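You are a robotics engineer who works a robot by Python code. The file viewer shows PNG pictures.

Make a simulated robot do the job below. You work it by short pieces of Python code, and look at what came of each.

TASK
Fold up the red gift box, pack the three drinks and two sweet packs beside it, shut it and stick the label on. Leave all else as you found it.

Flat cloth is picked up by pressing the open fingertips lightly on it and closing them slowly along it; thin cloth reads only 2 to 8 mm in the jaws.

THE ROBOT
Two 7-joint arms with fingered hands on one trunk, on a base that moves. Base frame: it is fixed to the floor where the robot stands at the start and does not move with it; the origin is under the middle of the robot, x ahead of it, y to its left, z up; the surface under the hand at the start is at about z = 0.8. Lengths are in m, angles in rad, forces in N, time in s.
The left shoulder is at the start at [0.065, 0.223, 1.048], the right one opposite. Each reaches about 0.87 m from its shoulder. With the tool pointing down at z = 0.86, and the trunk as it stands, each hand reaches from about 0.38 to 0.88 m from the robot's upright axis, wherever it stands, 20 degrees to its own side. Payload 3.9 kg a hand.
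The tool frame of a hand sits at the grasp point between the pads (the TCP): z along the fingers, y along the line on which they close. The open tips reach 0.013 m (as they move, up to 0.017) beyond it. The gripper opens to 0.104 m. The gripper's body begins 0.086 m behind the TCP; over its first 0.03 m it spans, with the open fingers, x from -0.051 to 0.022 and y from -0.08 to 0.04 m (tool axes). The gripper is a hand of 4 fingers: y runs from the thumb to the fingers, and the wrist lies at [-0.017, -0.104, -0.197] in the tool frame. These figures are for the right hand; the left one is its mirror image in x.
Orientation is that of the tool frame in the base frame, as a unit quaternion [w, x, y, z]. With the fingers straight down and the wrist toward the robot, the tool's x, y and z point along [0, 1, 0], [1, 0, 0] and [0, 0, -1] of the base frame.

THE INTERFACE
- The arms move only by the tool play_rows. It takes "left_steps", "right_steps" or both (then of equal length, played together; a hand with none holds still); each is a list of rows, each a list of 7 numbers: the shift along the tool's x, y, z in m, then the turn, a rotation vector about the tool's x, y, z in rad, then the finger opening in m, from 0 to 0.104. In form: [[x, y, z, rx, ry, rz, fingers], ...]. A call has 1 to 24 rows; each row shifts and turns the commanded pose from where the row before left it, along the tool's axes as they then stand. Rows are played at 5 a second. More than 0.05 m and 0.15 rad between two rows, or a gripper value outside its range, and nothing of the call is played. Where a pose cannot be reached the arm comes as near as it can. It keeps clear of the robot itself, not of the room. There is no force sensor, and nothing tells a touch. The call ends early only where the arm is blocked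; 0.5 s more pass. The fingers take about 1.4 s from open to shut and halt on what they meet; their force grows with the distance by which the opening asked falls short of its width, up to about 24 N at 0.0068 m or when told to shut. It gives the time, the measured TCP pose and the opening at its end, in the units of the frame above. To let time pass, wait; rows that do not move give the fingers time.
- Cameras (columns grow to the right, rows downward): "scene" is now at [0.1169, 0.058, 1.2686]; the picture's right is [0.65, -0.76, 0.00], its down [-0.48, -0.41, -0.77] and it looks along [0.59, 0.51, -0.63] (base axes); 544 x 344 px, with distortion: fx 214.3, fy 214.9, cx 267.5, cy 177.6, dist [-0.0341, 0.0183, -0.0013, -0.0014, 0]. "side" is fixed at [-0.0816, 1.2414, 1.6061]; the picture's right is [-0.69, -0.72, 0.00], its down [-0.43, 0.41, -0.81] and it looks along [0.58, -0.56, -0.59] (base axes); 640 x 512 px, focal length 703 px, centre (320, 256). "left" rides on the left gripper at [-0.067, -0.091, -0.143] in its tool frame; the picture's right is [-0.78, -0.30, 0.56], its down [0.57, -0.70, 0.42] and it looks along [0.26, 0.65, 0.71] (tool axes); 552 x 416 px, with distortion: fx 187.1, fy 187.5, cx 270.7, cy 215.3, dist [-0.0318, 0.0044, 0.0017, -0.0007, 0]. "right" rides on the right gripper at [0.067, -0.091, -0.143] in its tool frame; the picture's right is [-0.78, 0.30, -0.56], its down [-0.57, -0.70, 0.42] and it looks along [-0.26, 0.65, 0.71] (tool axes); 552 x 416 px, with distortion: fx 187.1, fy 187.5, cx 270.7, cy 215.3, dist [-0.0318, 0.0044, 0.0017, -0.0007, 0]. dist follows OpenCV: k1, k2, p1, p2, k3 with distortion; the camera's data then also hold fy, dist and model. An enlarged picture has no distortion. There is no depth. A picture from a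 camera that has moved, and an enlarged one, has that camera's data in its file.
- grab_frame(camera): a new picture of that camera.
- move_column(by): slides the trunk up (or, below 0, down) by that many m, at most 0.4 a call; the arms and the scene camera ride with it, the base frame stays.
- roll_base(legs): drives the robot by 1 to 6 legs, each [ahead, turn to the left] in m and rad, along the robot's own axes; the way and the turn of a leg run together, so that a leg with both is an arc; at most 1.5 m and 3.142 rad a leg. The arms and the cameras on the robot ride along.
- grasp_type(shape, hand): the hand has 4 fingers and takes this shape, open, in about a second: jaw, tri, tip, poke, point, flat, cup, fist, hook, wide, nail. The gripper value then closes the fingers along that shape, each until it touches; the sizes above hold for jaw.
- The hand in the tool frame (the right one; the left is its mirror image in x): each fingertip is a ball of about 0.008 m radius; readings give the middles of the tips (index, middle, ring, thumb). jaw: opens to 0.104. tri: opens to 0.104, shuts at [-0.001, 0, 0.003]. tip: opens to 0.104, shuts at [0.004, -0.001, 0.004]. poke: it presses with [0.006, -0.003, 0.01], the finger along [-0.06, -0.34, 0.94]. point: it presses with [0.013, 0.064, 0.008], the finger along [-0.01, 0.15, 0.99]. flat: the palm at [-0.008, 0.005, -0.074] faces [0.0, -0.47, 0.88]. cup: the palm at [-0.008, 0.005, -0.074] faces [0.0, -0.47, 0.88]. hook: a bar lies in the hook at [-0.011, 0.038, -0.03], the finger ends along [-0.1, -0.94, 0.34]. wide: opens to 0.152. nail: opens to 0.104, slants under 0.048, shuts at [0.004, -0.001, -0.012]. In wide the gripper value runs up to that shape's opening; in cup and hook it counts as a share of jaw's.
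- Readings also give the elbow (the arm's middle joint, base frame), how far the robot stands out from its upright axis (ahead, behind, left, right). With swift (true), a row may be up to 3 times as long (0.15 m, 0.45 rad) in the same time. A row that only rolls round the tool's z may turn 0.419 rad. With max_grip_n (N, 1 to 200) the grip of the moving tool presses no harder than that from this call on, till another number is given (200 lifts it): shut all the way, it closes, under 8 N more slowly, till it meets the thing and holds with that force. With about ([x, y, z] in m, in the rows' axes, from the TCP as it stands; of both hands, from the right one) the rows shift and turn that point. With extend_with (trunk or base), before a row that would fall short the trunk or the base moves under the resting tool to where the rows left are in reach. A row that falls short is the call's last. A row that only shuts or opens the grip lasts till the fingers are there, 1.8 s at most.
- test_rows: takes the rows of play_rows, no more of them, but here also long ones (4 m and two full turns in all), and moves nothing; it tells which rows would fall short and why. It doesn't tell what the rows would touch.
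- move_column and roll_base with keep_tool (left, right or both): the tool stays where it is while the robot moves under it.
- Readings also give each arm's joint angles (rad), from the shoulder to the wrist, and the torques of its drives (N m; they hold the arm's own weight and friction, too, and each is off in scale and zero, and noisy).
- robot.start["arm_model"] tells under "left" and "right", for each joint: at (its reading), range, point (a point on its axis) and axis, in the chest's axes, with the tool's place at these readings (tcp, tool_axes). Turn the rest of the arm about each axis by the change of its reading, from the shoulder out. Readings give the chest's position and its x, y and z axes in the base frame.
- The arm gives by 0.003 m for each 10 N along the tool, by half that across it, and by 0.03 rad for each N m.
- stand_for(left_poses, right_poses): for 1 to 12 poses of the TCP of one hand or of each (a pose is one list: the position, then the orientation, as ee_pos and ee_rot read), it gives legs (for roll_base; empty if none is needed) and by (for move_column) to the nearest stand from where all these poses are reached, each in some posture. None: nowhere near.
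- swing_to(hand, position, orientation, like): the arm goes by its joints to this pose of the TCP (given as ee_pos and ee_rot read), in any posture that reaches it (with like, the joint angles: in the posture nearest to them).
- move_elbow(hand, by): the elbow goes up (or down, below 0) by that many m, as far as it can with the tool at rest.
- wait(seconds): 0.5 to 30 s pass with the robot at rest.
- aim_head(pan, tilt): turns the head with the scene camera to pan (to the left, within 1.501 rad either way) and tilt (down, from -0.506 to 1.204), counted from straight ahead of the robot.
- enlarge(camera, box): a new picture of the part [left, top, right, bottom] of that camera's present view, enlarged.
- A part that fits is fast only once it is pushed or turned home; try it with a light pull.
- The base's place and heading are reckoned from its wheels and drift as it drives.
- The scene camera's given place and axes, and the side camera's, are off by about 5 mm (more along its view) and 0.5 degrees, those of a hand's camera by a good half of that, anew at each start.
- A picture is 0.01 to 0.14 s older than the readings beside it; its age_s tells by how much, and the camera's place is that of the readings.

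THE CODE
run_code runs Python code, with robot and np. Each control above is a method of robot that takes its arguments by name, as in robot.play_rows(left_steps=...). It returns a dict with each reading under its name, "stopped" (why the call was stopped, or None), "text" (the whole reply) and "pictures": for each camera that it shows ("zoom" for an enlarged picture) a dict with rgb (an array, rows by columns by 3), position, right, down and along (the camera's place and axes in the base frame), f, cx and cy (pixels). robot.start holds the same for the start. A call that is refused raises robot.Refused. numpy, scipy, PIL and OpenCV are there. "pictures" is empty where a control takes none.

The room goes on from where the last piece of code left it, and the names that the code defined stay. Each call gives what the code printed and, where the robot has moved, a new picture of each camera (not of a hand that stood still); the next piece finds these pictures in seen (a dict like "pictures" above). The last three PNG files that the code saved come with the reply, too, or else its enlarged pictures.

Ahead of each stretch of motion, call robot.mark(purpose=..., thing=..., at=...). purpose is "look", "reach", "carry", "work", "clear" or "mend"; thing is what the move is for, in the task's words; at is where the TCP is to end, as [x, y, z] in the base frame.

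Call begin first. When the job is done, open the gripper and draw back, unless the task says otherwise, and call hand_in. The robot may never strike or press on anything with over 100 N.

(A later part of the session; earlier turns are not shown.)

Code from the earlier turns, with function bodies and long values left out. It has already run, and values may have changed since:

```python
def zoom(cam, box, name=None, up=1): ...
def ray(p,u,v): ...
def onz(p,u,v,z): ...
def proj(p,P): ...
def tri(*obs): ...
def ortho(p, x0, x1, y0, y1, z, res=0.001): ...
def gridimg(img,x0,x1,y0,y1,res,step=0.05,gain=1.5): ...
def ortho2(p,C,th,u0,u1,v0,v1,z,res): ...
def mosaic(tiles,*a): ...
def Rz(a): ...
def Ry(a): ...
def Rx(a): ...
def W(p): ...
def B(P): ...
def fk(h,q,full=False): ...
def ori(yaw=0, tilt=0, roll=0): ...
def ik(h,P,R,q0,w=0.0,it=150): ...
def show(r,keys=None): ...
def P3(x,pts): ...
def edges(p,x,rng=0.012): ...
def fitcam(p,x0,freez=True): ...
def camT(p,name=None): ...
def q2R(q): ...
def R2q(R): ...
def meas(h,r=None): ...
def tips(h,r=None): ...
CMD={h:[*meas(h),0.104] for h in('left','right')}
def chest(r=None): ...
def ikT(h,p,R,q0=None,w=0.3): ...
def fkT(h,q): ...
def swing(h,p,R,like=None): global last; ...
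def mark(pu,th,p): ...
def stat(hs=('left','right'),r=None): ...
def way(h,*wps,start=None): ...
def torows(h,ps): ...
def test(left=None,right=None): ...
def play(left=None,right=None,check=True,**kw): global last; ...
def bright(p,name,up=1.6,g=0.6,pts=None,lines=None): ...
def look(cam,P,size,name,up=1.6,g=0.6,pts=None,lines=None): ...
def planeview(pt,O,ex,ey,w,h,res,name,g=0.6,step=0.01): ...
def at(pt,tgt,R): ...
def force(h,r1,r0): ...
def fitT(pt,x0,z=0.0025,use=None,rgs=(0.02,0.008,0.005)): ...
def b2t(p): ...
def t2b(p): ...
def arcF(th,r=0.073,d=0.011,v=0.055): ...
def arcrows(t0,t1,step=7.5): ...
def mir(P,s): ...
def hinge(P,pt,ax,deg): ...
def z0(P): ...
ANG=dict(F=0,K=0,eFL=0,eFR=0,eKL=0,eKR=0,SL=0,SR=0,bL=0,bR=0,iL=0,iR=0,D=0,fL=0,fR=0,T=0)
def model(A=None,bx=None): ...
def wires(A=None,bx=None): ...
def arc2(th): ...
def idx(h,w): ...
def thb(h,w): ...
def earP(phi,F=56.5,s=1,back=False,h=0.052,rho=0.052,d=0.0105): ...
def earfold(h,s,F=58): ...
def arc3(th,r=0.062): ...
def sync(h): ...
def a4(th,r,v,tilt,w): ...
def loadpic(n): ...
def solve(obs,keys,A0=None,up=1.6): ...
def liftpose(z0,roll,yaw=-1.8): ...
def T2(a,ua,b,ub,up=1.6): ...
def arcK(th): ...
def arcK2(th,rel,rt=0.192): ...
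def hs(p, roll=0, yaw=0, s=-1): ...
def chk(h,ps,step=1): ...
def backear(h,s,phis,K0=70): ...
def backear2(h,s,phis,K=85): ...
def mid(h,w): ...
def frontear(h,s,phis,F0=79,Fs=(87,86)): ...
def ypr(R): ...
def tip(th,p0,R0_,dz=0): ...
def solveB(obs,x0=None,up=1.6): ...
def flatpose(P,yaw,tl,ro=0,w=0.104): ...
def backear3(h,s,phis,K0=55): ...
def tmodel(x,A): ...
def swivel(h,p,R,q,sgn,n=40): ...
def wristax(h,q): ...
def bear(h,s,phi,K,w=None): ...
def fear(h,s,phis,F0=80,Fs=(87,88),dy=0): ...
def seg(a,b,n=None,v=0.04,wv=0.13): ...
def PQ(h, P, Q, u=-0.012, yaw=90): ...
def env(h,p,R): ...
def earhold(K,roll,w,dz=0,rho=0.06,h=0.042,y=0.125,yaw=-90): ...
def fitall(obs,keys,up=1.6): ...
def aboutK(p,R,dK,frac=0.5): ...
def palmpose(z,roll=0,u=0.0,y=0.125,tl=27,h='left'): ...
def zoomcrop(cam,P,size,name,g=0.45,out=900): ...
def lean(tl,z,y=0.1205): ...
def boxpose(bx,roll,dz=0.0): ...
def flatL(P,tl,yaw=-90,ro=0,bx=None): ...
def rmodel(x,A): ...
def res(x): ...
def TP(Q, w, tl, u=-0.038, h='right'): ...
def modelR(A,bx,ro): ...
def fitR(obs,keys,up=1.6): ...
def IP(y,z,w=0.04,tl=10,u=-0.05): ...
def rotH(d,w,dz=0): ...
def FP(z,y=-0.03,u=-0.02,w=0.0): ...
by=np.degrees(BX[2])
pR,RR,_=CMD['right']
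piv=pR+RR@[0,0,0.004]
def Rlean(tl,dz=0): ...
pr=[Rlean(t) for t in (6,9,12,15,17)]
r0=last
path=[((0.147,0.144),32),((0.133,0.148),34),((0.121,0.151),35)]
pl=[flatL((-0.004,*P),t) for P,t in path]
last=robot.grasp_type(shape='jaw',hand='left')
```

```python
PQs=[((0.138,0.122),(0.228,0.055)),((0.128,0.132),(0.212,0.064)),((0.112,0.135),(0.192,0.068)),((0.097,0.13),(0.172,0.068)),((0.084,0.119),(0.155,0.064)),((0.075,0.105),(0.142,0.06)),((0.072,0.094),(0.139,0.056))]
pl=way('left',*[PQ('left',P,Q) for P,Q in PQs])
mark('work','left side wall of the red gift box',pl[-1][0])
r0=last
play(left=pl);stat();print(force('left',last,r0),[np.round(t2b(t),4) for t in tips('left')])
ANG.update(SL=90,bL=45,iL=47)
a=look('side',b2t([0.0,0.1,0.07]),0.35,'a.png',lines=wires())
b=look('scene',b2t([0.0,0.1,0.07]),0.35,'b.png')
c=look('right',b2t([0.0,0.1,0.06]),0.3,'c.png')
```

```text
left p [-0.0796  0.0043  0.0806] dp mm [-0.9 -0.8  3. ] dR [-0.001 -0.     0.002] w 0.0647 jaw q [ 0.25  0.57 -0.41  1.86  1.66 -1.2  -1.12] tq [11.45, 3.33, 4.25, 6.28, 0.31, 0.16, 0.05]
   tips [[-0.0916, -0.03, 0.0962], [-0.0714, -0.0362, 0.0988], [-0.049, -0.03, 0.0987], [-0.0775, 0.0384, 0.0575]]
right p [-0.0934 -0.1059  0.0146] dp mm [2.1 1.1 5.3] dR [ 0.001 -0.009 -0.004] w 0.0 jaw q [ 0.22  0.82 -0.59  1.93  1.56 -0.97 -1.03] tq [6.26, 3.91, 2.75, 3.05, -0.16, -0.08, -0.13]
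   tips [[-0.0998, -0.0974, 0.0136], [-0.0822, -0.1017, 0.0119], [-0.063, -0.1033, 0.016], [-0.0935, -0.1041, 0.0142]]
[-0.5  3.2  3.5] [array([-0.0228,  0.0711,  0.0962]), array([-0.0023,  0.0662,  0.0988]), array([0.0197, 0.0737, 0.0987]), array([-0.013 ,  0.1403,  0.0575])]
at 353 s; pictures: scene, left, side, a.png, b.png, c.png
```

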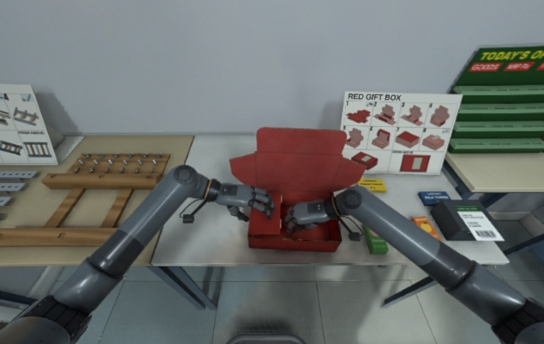

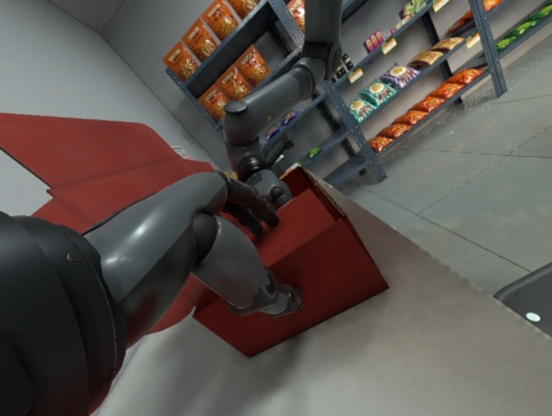

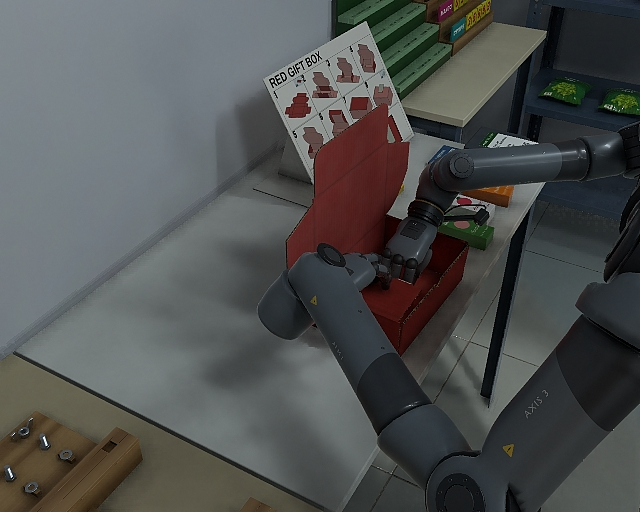

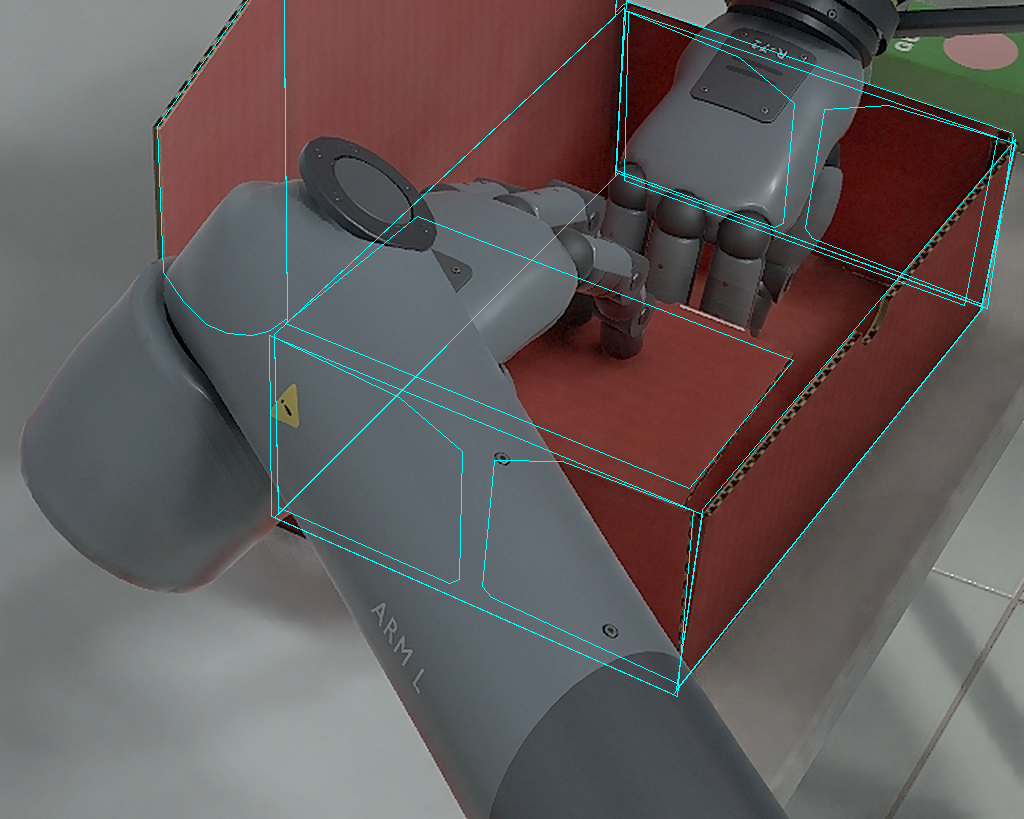

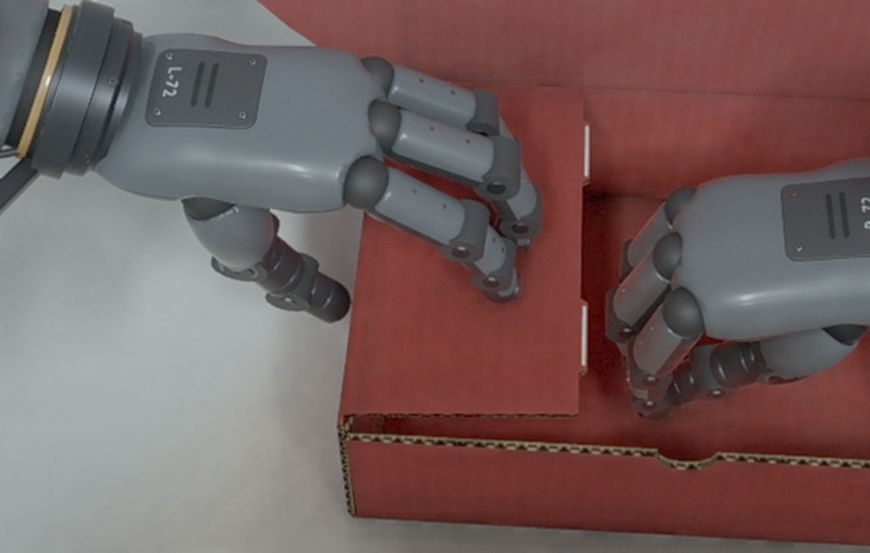

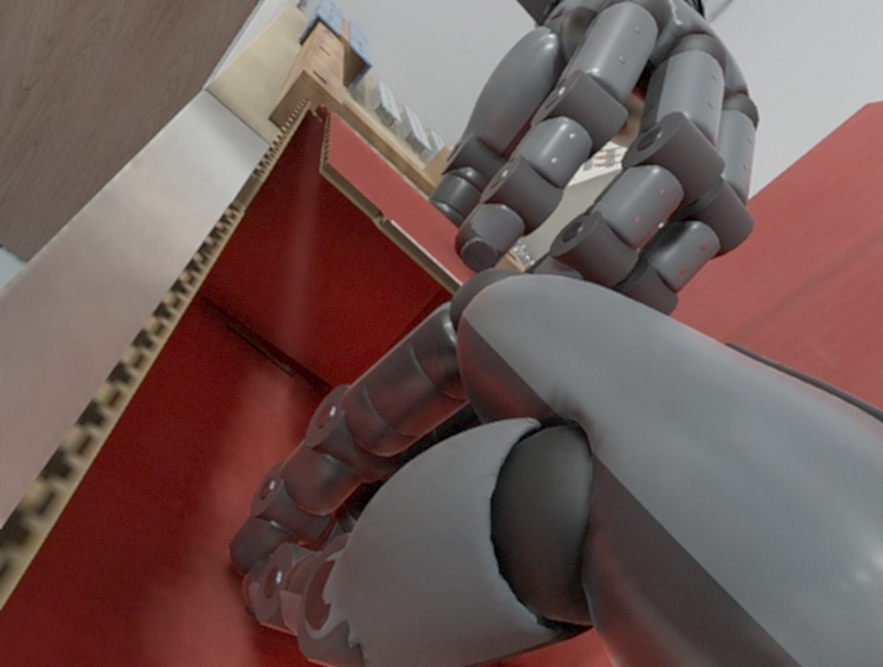

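```python
PQs=[((0.072,0.085),(0.1385,0.054)),((0.073,0.077),(0.138,0.052)),((0.075,0.07),(0.138,0.05)),((0.078,0.063),(0.138,0.048)),((0.083,0.057),(0.138,0.0465))]
pl=way('left',*[PQ('left',P,Q) for P,Q in PQs])
mark('work','left side wall of the red gift box',pl[-1][0])
r1=last
play(left=pl);stat();print(force('left',last,r0),[np.round(t2b(t),4) for t in tips('left')])
ANG.update(SL=90,bL=68,iL=68)
a=look('side',b2t([0.0,0.1,0.07]),0.35,'a.png',lines=wires())
b=look('scene',b2t([0.0,0.1,0.07]),0.35,'b.png')
c=look('right',b2t([0.0,0.1,0.06]),0.3,'c.png')
```

```text
left p [-0.0802  0.0086  0.0571] dp mm [-1.9 -0.6  2.4] dR [-0.001 -0.    -0.001] w 0.0433 jaw q [ 0.36  0.63 -0.59  1.93  1.36 -1.22 -0.86] tq [12.06, 3.25, 5.92, 4.97, -0.44, 0.25, -0.04]
   tips [[-0.0917, -0.0212, 0.0584], [-0.0716, -0.0243, 0.059], [-0.0504, -0.0205, 0.0622], [-0.078, 0.0347, 0.0496]]
right p [-0.0935 -0.1061  0.0145] dp mm [2.1 0.9 5.2] dR [ 0.003 -0.009 -0.006] w 0.0 jaw q [ 0.22  0.82 -0.59  1.93  1.56 -0.97 -1.03] tq [5.56, 4.91, 2.71, 3.48, -0.26, -0.37, -0.08]
   tips [[-0.0999, -0.0975, 0.0135], [-0.0823, -0.1019, 0.0118], [-0.0631, -0.1036, 0.0159], [-0.0936, -0.1043, 0.0141]]
[-3.9  1.2  4.3] [array([-0.0235,  0.08  ,  0.0584]), array([-0.0032,  0.078 ,  0.059 ]), array([0.0177, 0.0831, 0.0622]), array([-0.0132,  0.1365,  0.0496])]
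at 355 s; pictures: scene, left, side, a.png, b.png, c.png
```

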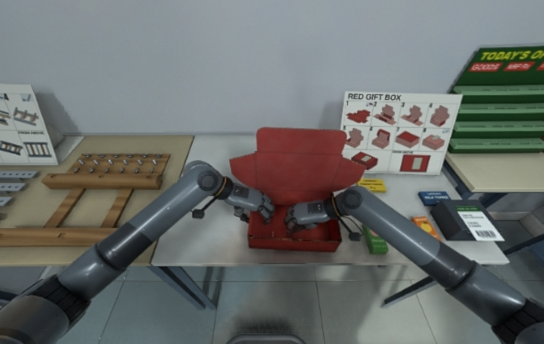

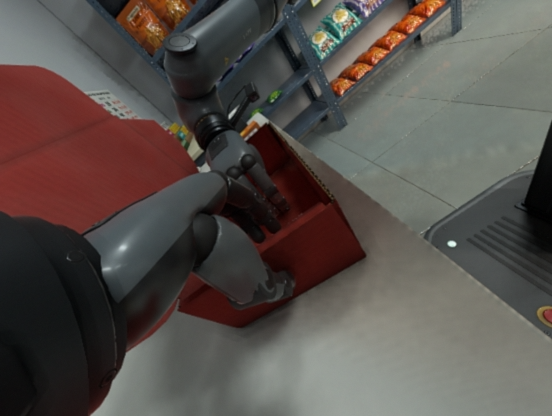

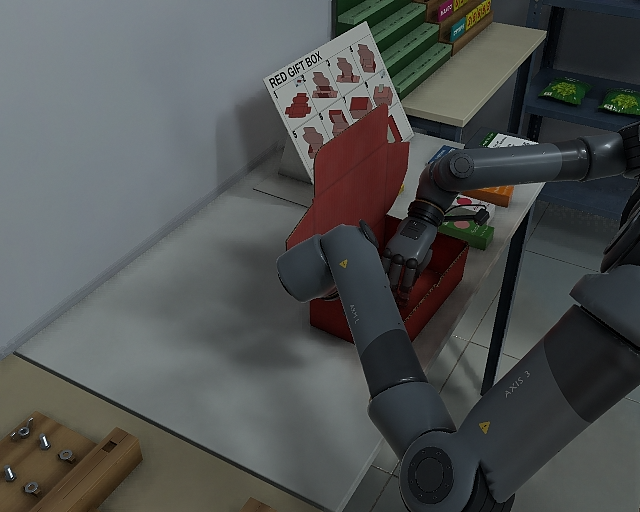

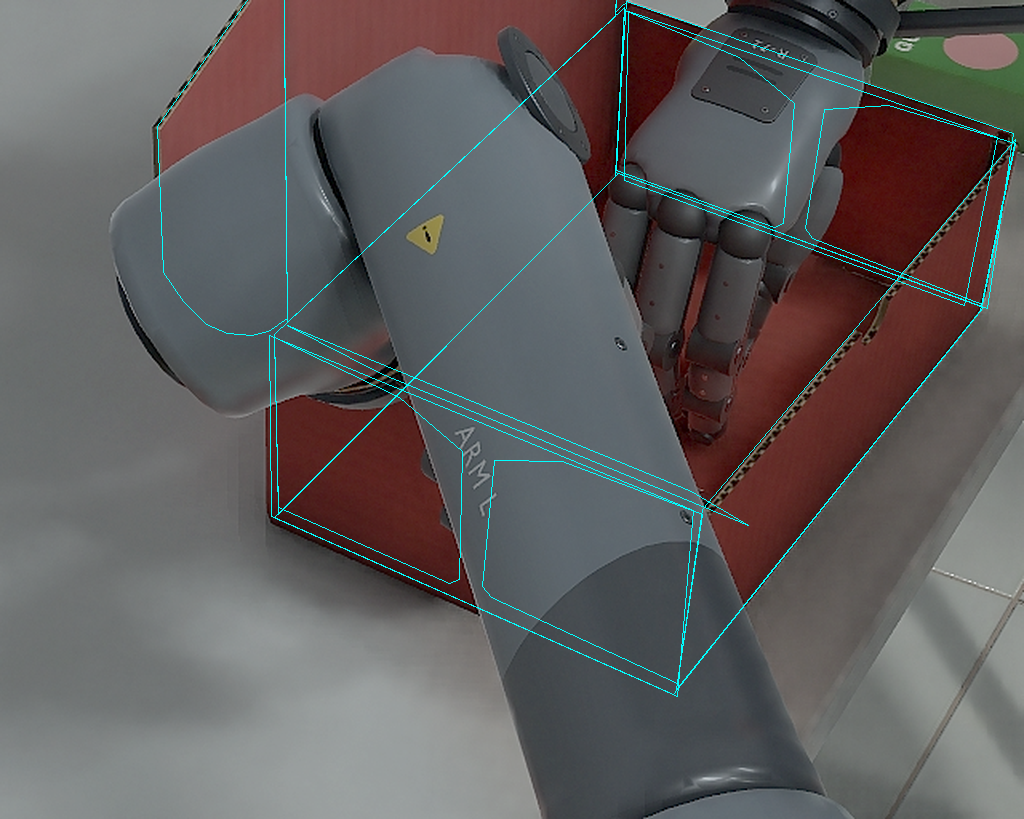

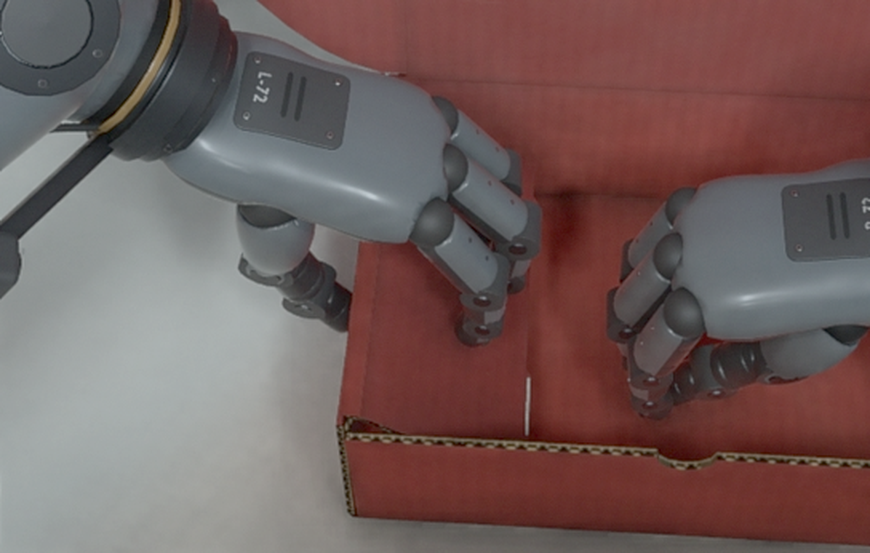

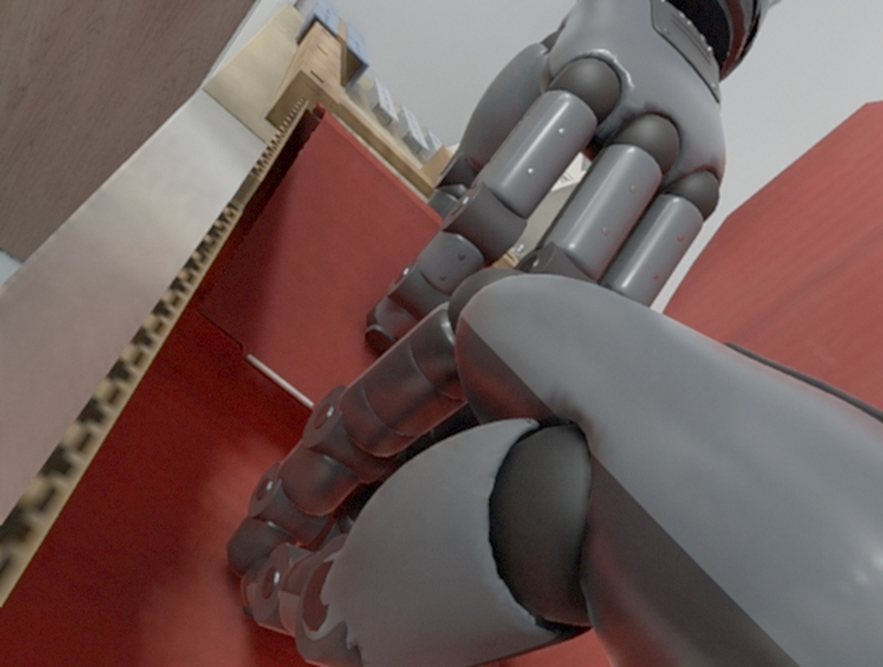

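```python
PQs=[((0.089,0.051),(0.138,0.045)),((0.097,0.045),(0.138,0.042)),((0.105,0.041),(0.138,0.04)),((0.1115,0.039),(0.138,0.039))]
pl=way('left',*[PQ('left',P,Q) for P,Q in PQs])
pl+=[(pl[-1][0],pl[-1][1],0.0)]
mark('work','left side wall of the red gift box',pl[-1][0])
r1=last
play(left=pl,max_grip_n=200);stat();print(force('left',last,r0),[np.round(t2b(t),4) for t in tips('left')])
ANG.update(SL=90,bL=90,iL=90)
b=look('scene',b2t([0.0,0.1,0.05]),0.3,'b.png')
c=zoomcrop('right',b2t([-0.03,0.12,0.03]),0.2,'c.png');import os;os.remove('tmp.png')
```

```text
left p [-0.0786  0.0202  0.0441] dp mm [-1.1 -2.6  2.1] dR [-0.005  0.005  0.   ] w 0.0264 jaw q [ 0.42  0.64 -0.68  1.93  1.22 -1.29 -0.75] tq [11.89, 4.45, 6.36, 4.24, -0.96, -0.19, -0.14]
   tips [[-0.0891, 0.0005, 0.0404], [-0.069, -0.0024, 0.0416], [-0.0491, -0.0031, 0.0443], [-0.0778, 0.0339, 0.0436]]
right p [-0.0936 -0.1052  0.0144] dp mm [1.9 1.8 5.1] dR [ 0.007 -0.01  -0.004] w 0.0 jaw q [ 0.22  0.82 -0.59  1.93  1.56 -0.96 -1.03] tq [5.84, 6.36, 2.45, 2.83, -0.49, -0.51, -0.17]
   tips [[-0.1, -0.0967, 0.0134], [-0.0824, -0.101, 0.0117], [-0.0632, -0.1027, 0.0158], [-0.0937, -0.1034, 0.014]]
[-4.5 -2.   4.2] [array([-0.0221,  0.1017,  0.0404]), array([-0.0019,  0.1   ,  0.0416]), array([0.018 , 0.1005, 0.0443]), array([-0.0129,  0.1357,  0.0436])]
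at 357 s; pictures: scene, left, side, b.png, c.png
```

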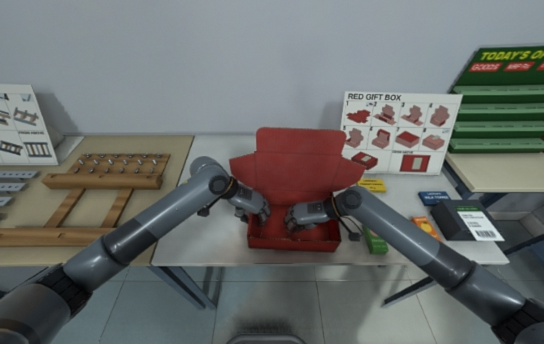

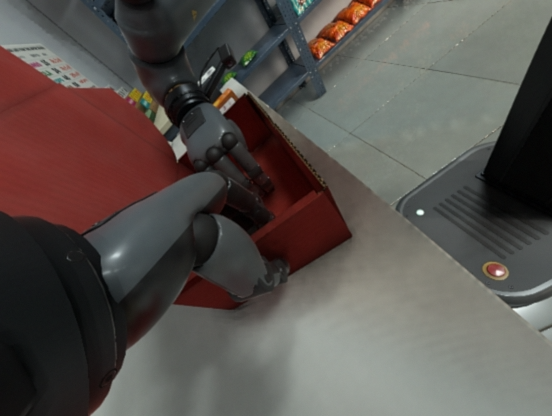

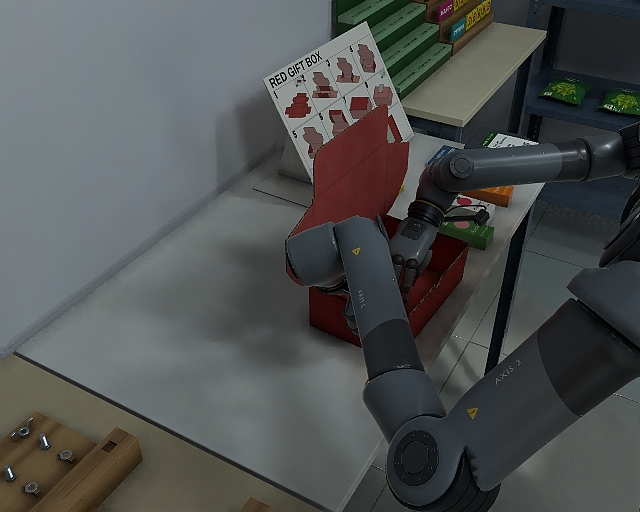

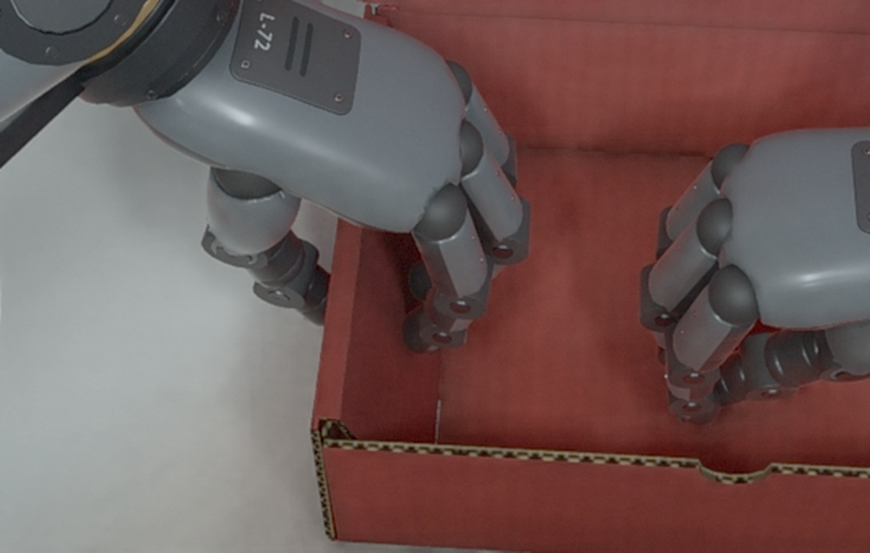

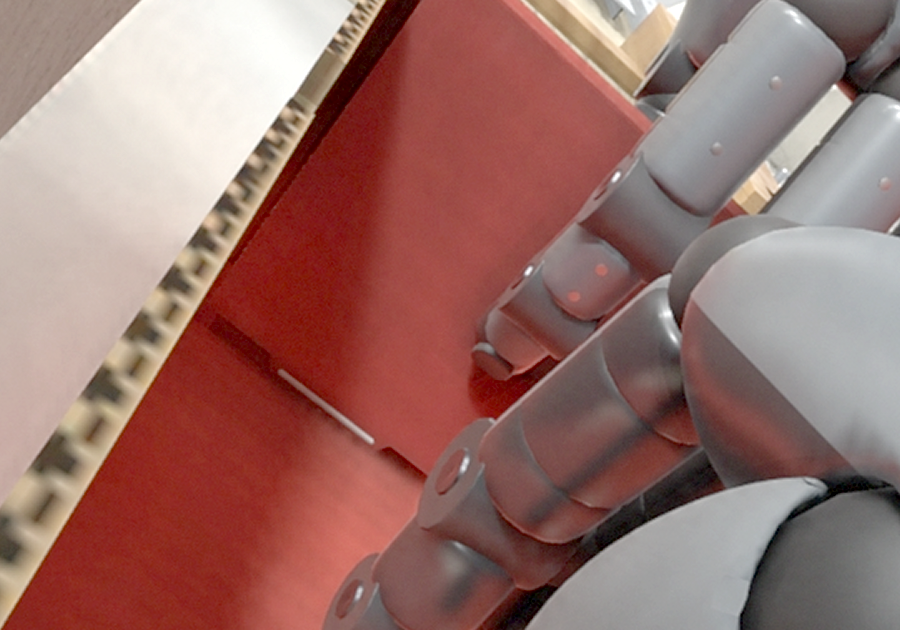

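```python
for bL,iL in ((90,90),):
    c=look('right',b2t([-0.03,0.12,0.04]),0.22,'c.png',lines=wires({'bL':bL,'iL':iL})+[np.array([b2t([u,0.1215,0.0025]) for u in(-0.06,-0.026)])])
b=zoomcrop('scene',b2t([-0.08,0.12,0.06]),0.12,'b.png')
a=zoomcrop('left',b2t([-0.07,0.125,0.06]),0.16,'a.png');os.remove('tmp.png')
print(last['text'][:700])
```

```text
clock: 356.9
left_ee_pos: [0.4796, 0.6141, 0.8441]
left_ee_rot: [0.003, 0.993, 0.116, -0.002]
left_width: 0.0264
left_shape: jaw
left_fingertips: [[-0.0092, 0.0203, 0.0039], [0.011, 0.022, 0.0026], [0.0309, 0.0215, -0.0002], [0.0, -0.0137, 0.0004]]
left_joint angles: [0.422, 0.642, -0.684, 1.932, 1.218, -1.286, -0.747]
left_joint torques: [11.89, 4.45, 6.36, 4.24, -0.96, -0.19, -0.14]
left_elbow: [0.1503, 0.8584, 1.0189]
right_ee_pos: [0.5015, 0.4897, 0.8144]
right_ee_rot: [-0.013, -0.116, 0.982, 0.151]
right_width: 0.0
right_shape: jaw
right_fingertips: [[0.0069, 0.0075, 0.0033], [-0.0109, 0.0038, 0.0041], [-0.0302, 0.0045, 0.0002], [0.0002, 0.0016, 0.0009]]
right_joint angles: [0.215, 0.82
at 357 s; pictures: c.png, b.png, a.png
```

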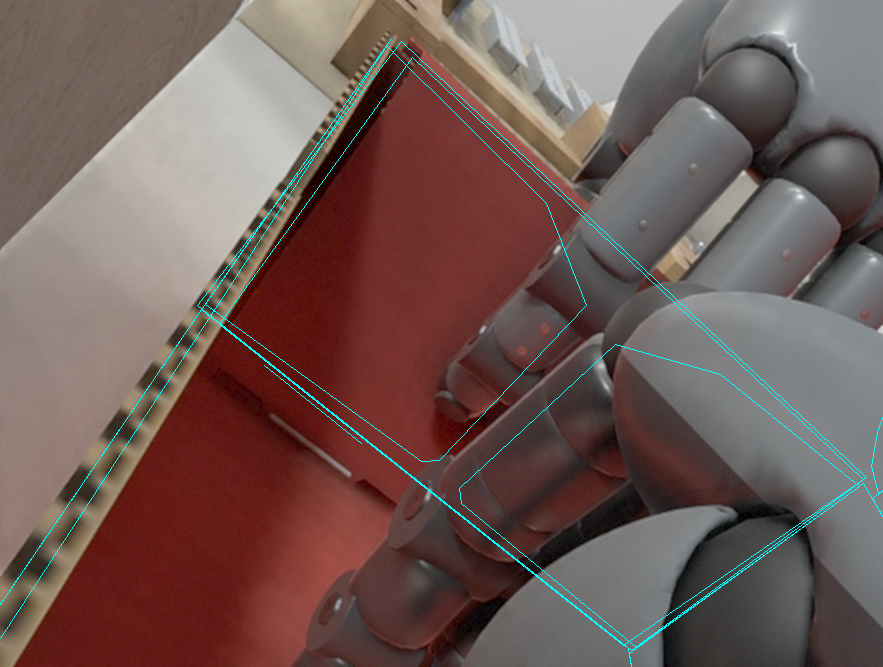

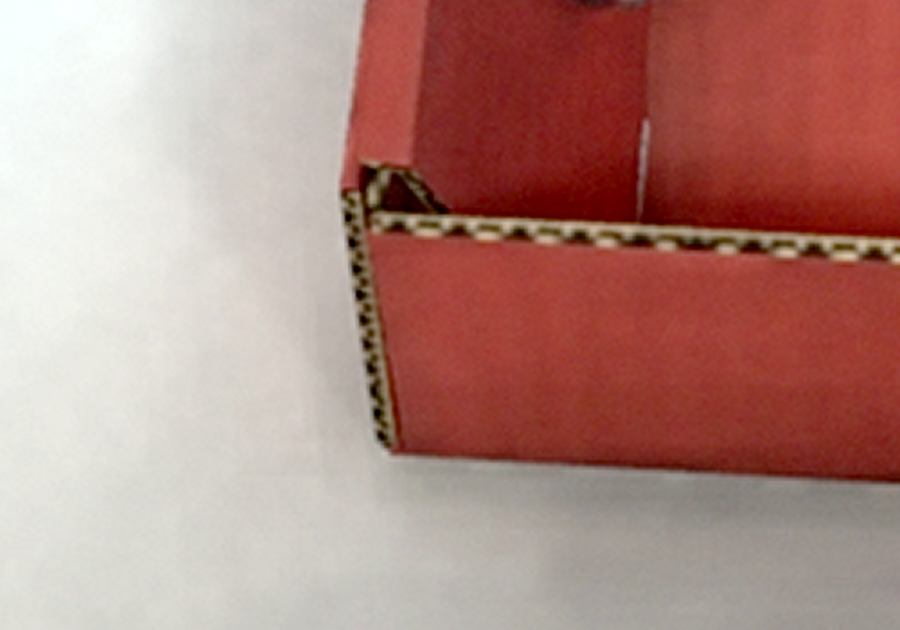

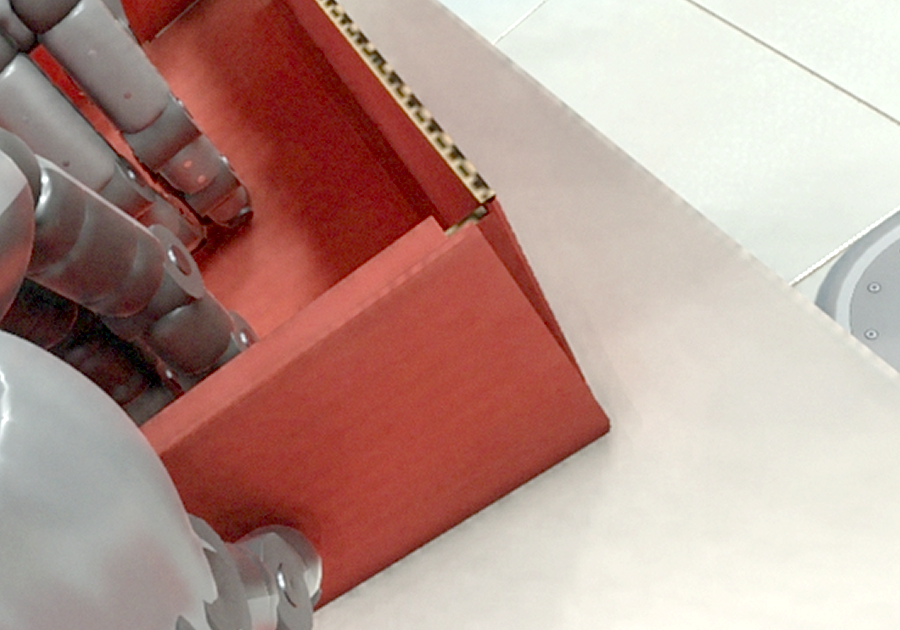

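```python
def leanL(tl,z,y=0.1245,u=-0.012,w=0.0):
    R=ori(by-90,tl,0);return (at([0,0,0.003],b2t([u,y,z]),R),R,w)
mark('work','left side wall of the red gift box',leanL(9,0.044)[0])
play(left=[leanL(4,0.0415),leanL(9,0.044),leanL(9,0.044)]);stat();print(force('left',last,r0),[np.round(t2b(t),4) for t in tips('left')])
b=look('scene',b2t([0.0,0.1,0.05]),0.3,'b.png')
c=zoomcrop('right',b2t([-0.03,0.12,0.03]),0.2,'c.png');os.remove('tmp.png')
```

```text
left p [-0.0776  0.0247  0.0476] dp mm [-0.1  1.6  0.6] dR [ 0.003 -0.003 -0.001] w 0.0212 jaw q [ 0.35  0.65 -0.6   1.92  1.35 -1.23 -0.87] tq [14.59, 2.78, 8.36, 7.08, -0.05, 0.96, -0.01]
   tips [[-0.0882, 0.0047, 0.0464], [-0.0672, 0.0038, 0.048], [-0.0479, 0.0035, 0.0506], [-0.0764, 0.0363, 0.0443]]
right p [-0.094  -0.1051  0.0129] dp mm [1.5 1.9 3.6] dR [ 0.007 -0.01  -0.004] w 0.0 jaw q [ 0.22  0.82 -0.6   1.93  1.56 -0.96 -1.03] tq [5.84, 6.49, 3.44, 2.5, -0.85, -0.52, -0.12]
   tips [[-0.1004, -0.0966, 0.0119], [-0.0828, -0.1, 0.01], [-0.0636, -0.1026, 0.0143], [-0.0941, -0.1033, 0.0125]]
[-4.4  0.8 -2.8] [array([-0.0216,  0.106 ,  0.0464]), array([-0.0006,  0.1064,  0.048 ]), array([0.0187, 0.1073, 0.0506]), array([-0.0117,  0.1382,  0.0443])]
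at 358 s; pictures: scene, left, side, b.png, c.png
```

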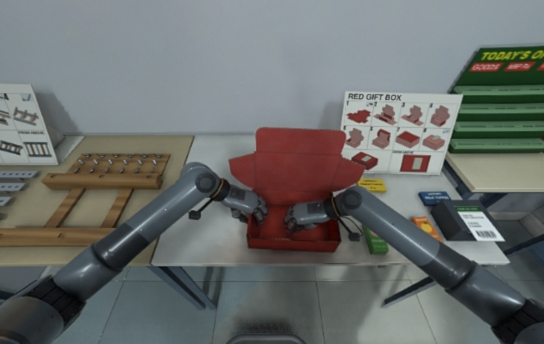

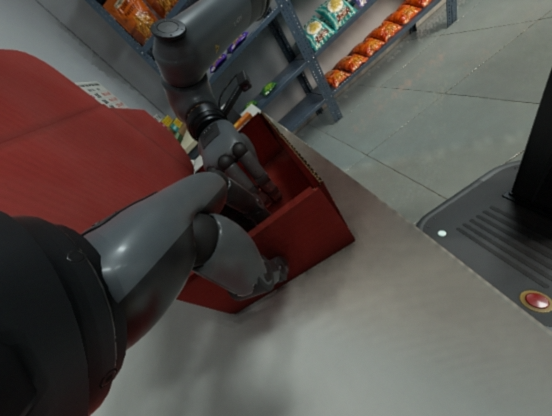

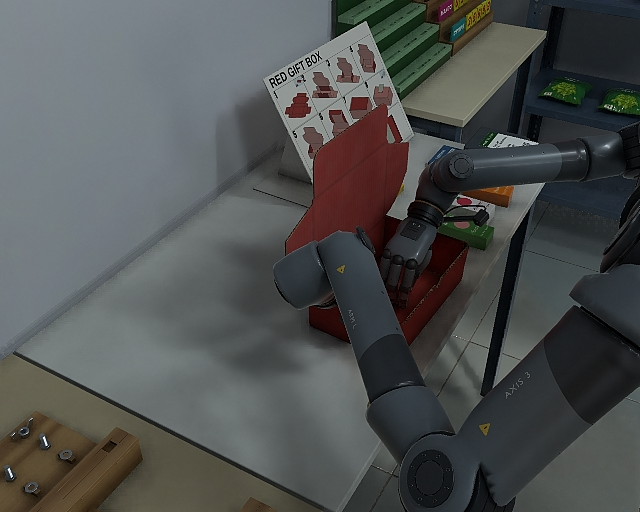

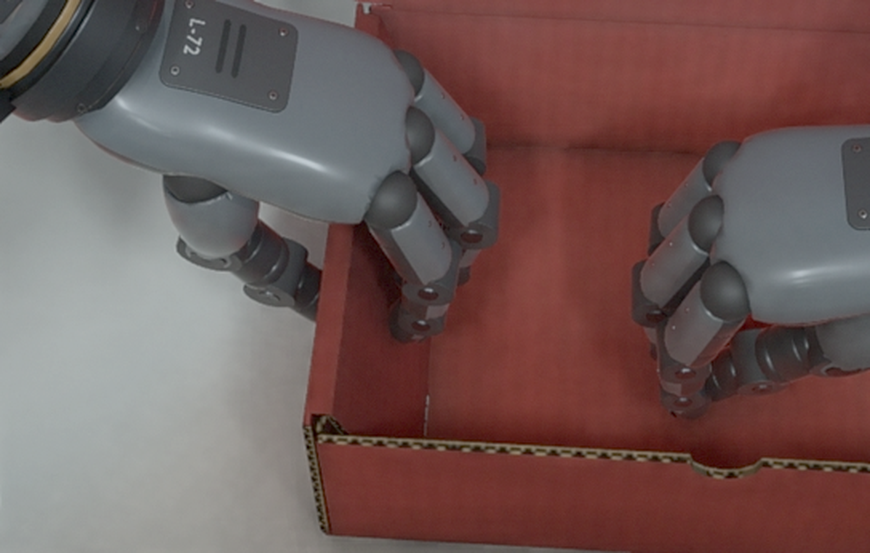

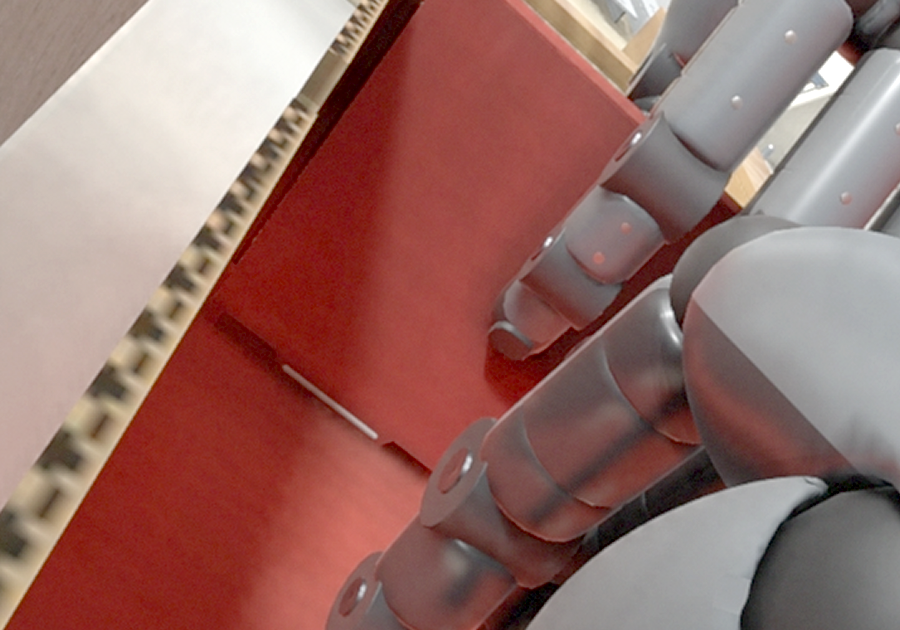

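```python
mark('work','left side wall of the red gift box',leanL(8,0.02)[0])
play(left=[leanL(7,0.044,0.12,w=0.03),leanL(4,0.034,0.117,w=0.036),leanL(1,0.024,0.1155,w=0.038),leanL(0,0.0165,0.1155,w=0.038)])
print([np.round(t2b(t),4) for t in tips('left')],force('left',last,r0))
play(left=[leanL(0,0.0165,0.117,w=0.024),leanL(2,0.017,0.12,w=0.0),leanL(5,0.018,0.122),leanL(8,0.0195,0.1235),leanL(10,0.0205,0.1245),leanL(10,0.0205,0.1245)]);stat();print(force('left',last,r0),[np.round(t2b(t),4) for t in tips('left')])
b=look('scene',b2t([0.0,0.1,0.05]),0.3,'b.png')
c=zoomcrop('right',b2t([-0.03,0.12,0.03]),0.2,'c.png');os.remove('tmp.png')
```

```text
[array([-0.0213,  0.0874,  0.0173]), array([-0.0015,  0.088 ,  0.0174]), array([0.0203, 0.0883, 0.021 ]), array([-0.0129,  0.1426,  0.0179])] [-3.   0.5  1.6]
left p [-0.0778  0.0236  0.0235] dp mm [-0.3  0.5  0. ] dR [-0.003 -0.002 -0.003] w 0.0257 jaw q [ 0.33  0.64 -0.62  1.87  1.36 -1.18 -0.94] tq [12.19, 3.89, 6.35, 5.82, -0.39, 0.4, 0.03]
   tips [[-0.0882, -0.0035, 0.025], [-0.0691, -0.0056, 0.0249], [-0.0476, -0.005, 0.0268], [-0.0779, 0.0366, 0.0181]]
right p [-0.0939 -0.1052  0.0129] dp mm [1.7 1.7 3.6] dR [ 0.006 -0.012 -0.004] w 0.0 jaw q [ 0.22  0.82 -0.6   1.93  1.56 -0.96 -1.04] tq [5.44, 6.44, 3.23, 2.99, -0.75, -0.7, -0.12]
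   tips [[-0.1007, -0.0954, 0.0117], [-0.0826, -0.1001, 0.01], [-0.0635, -0.1027, 0.0144], [-0.0939, -0.1034, 0.0125]]
[-3.3  0.3  2.4] [array([-0.021 ,  0.0978,  0.025 ]), array([-0.0019,  0.0969,  0.0249]), array([0.0196, 0.0988, 0.0268]), array([-0.0132,  0.1385,  0.0181])]
at 363 s; pictures: scene, left, side, b.png, c.png
```

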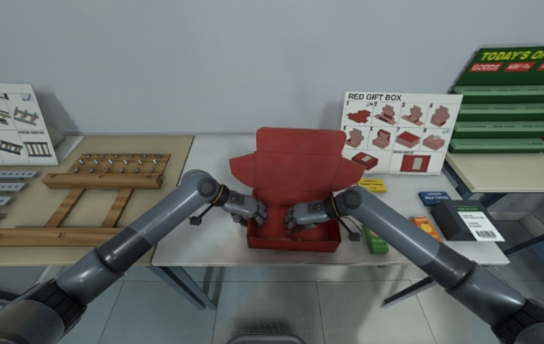

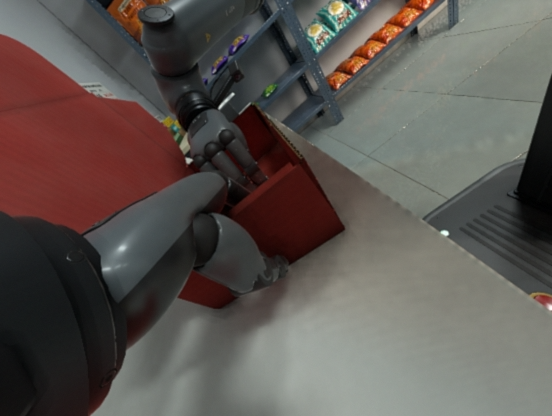

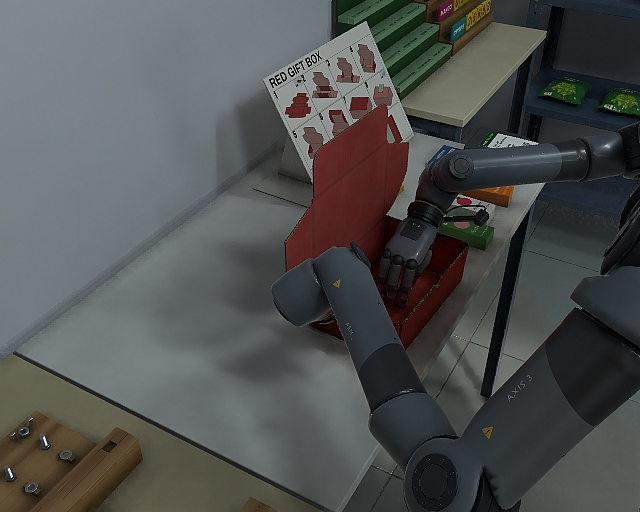

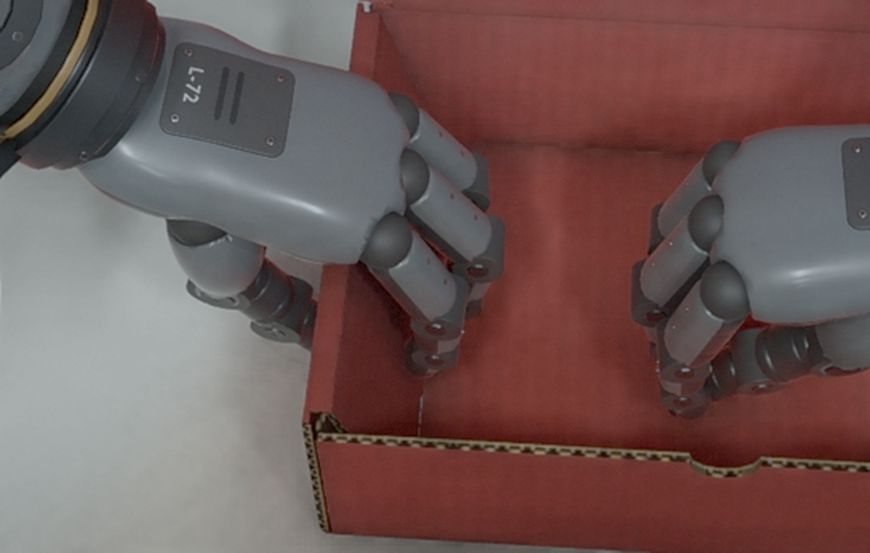

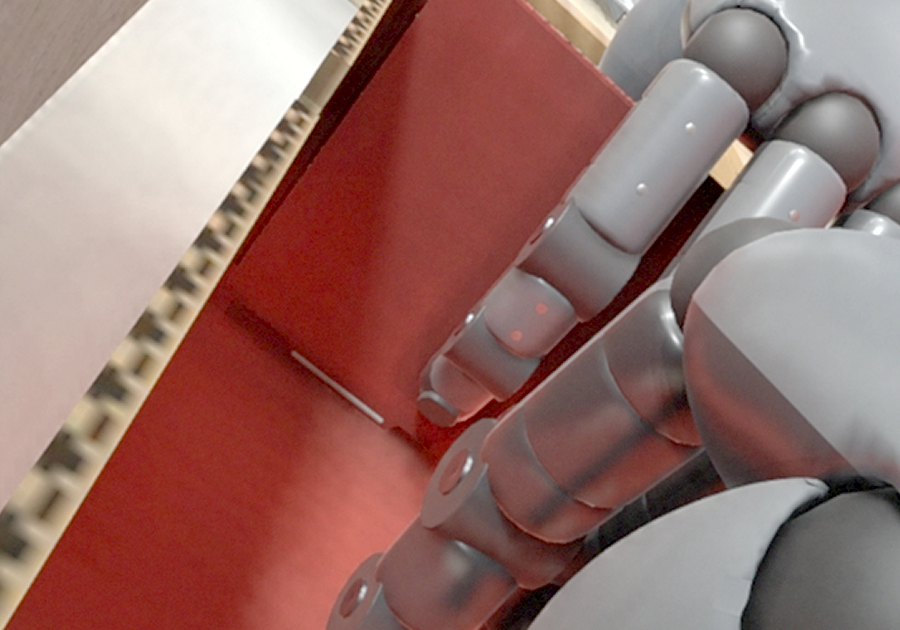

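```python
X,e=T2(b,(421.5,396),c,(383,422));print(t2b(X),e)
for z in (0.0025,0.004,0.006): print(z,[np.round(t2b(onz(c,u/1.6,v/1.6,z)),4) for u,v in((292,352),(383,422))])
b2=zoomcrop('scene',b2t([-0.078,0.122,0.078]),0.07,'b.png')
b3=zoomcrop('scene',b2t([0.07,0.118,0.06]),0.12,'a.png')
c2=zoomcrop('right',b2t([-0.05,0.10,0.01]),0.08,'c.png');os.remove('tmp.png')
```

```text
[-0.0262  0.1047  0.0073] 0.0018
0.0025 [array([-0.0521,  0.1123,  0.0025]), array([-0.0258,  0.1127,  0.0025])]
0.004 [array([-0.0526,  0.1093,  0.004 ]), array([-0.0266,  0.1097,  0.004 ])]
0.006 [array([-0.0531,  0.1052,  0.006 ]), array([-0.0276,  0.1057,  0.006 ])]
at 363 s; pictures: b.png, a.png, c.png
```

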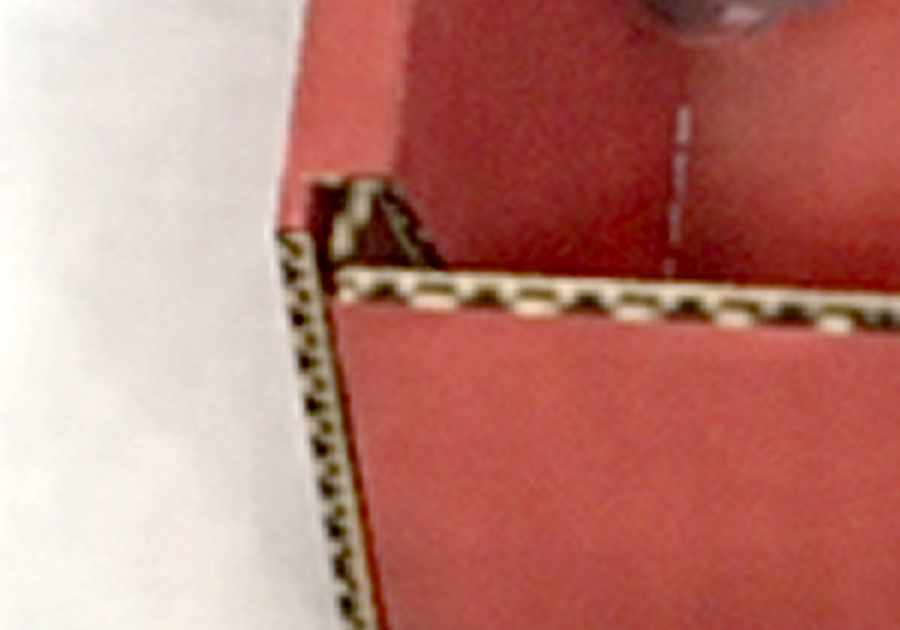

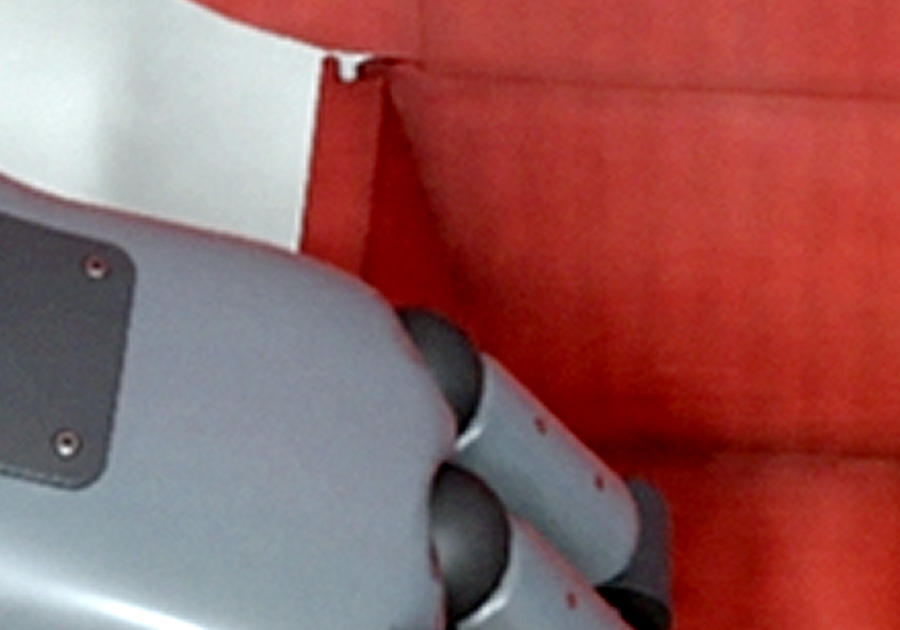

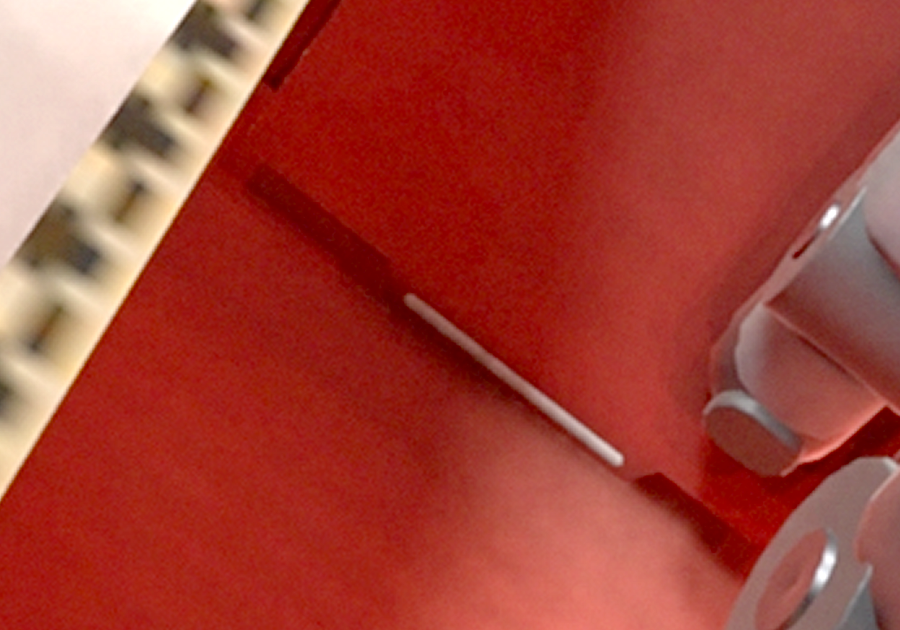

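```python
mark('work','left side wall of the red gift box',leanL(10,0.0205)[0])
play(left=[leanL(10,0.0205,0.1245,w=0.029)])
print(last['left_width'],[np.round(t2b(t),4) for t in tips('left')],force('left',last,r0))
play(left=[leanL(10,0.0205,0.1245,w=0.0)],max_grip_n=200);stat(['left']);print(force('left',last,r0),[np.round(t2b(t),4) for t in tips('left')])
b=look('scene',b2t([0.0,0.1,0.05]),0.3,'b.png')
c=zoomcrop('right',b2t([-0.03,0.12,0.03]),0.2,'c.png');os.remove('tmp.png')
```

```text
0.0257 [array([-0.0208,  0.103 ,  0.0233]), array([-0.0015,  0.1034,  0.0242]), array([0.0188, 0.1036, 0.0275]), array([-0.0124,  0.1398,  0.0188])] [-2.7  1.5  2.2]
left p [-0.0787  0.0256  0.0236] dp mm [-1.2  2.4  0.1] dR [ 0.001 -0.002 -0.001] w 0.0164 jaw q [ 0.33  0.64 -0.62  1.87  1.36 -1.19 -0.94] tq [12.57, 1.3, 5.42, 7.67, 0.64, 0.92, 0.14]
   tips [[-0.0879, 0.0114, 0.0237], [-0.0689, 0.0096, 0.0234], [-0.0487, 0.0094, 0.0267], [-0.0781, 0.0343, 0.0204]]
[-2.1  5.1  1.2] [array([-0.0216,  0.1127,  0.0237]), array([-0.0026,  0.1121,  0.0234]), array([0.0176, 0.1131, 0.0267]), array([-0.0133,  0.1362,  0.0204])]
at 366 s; pictures: scene, left, side, b.png, c.png
```

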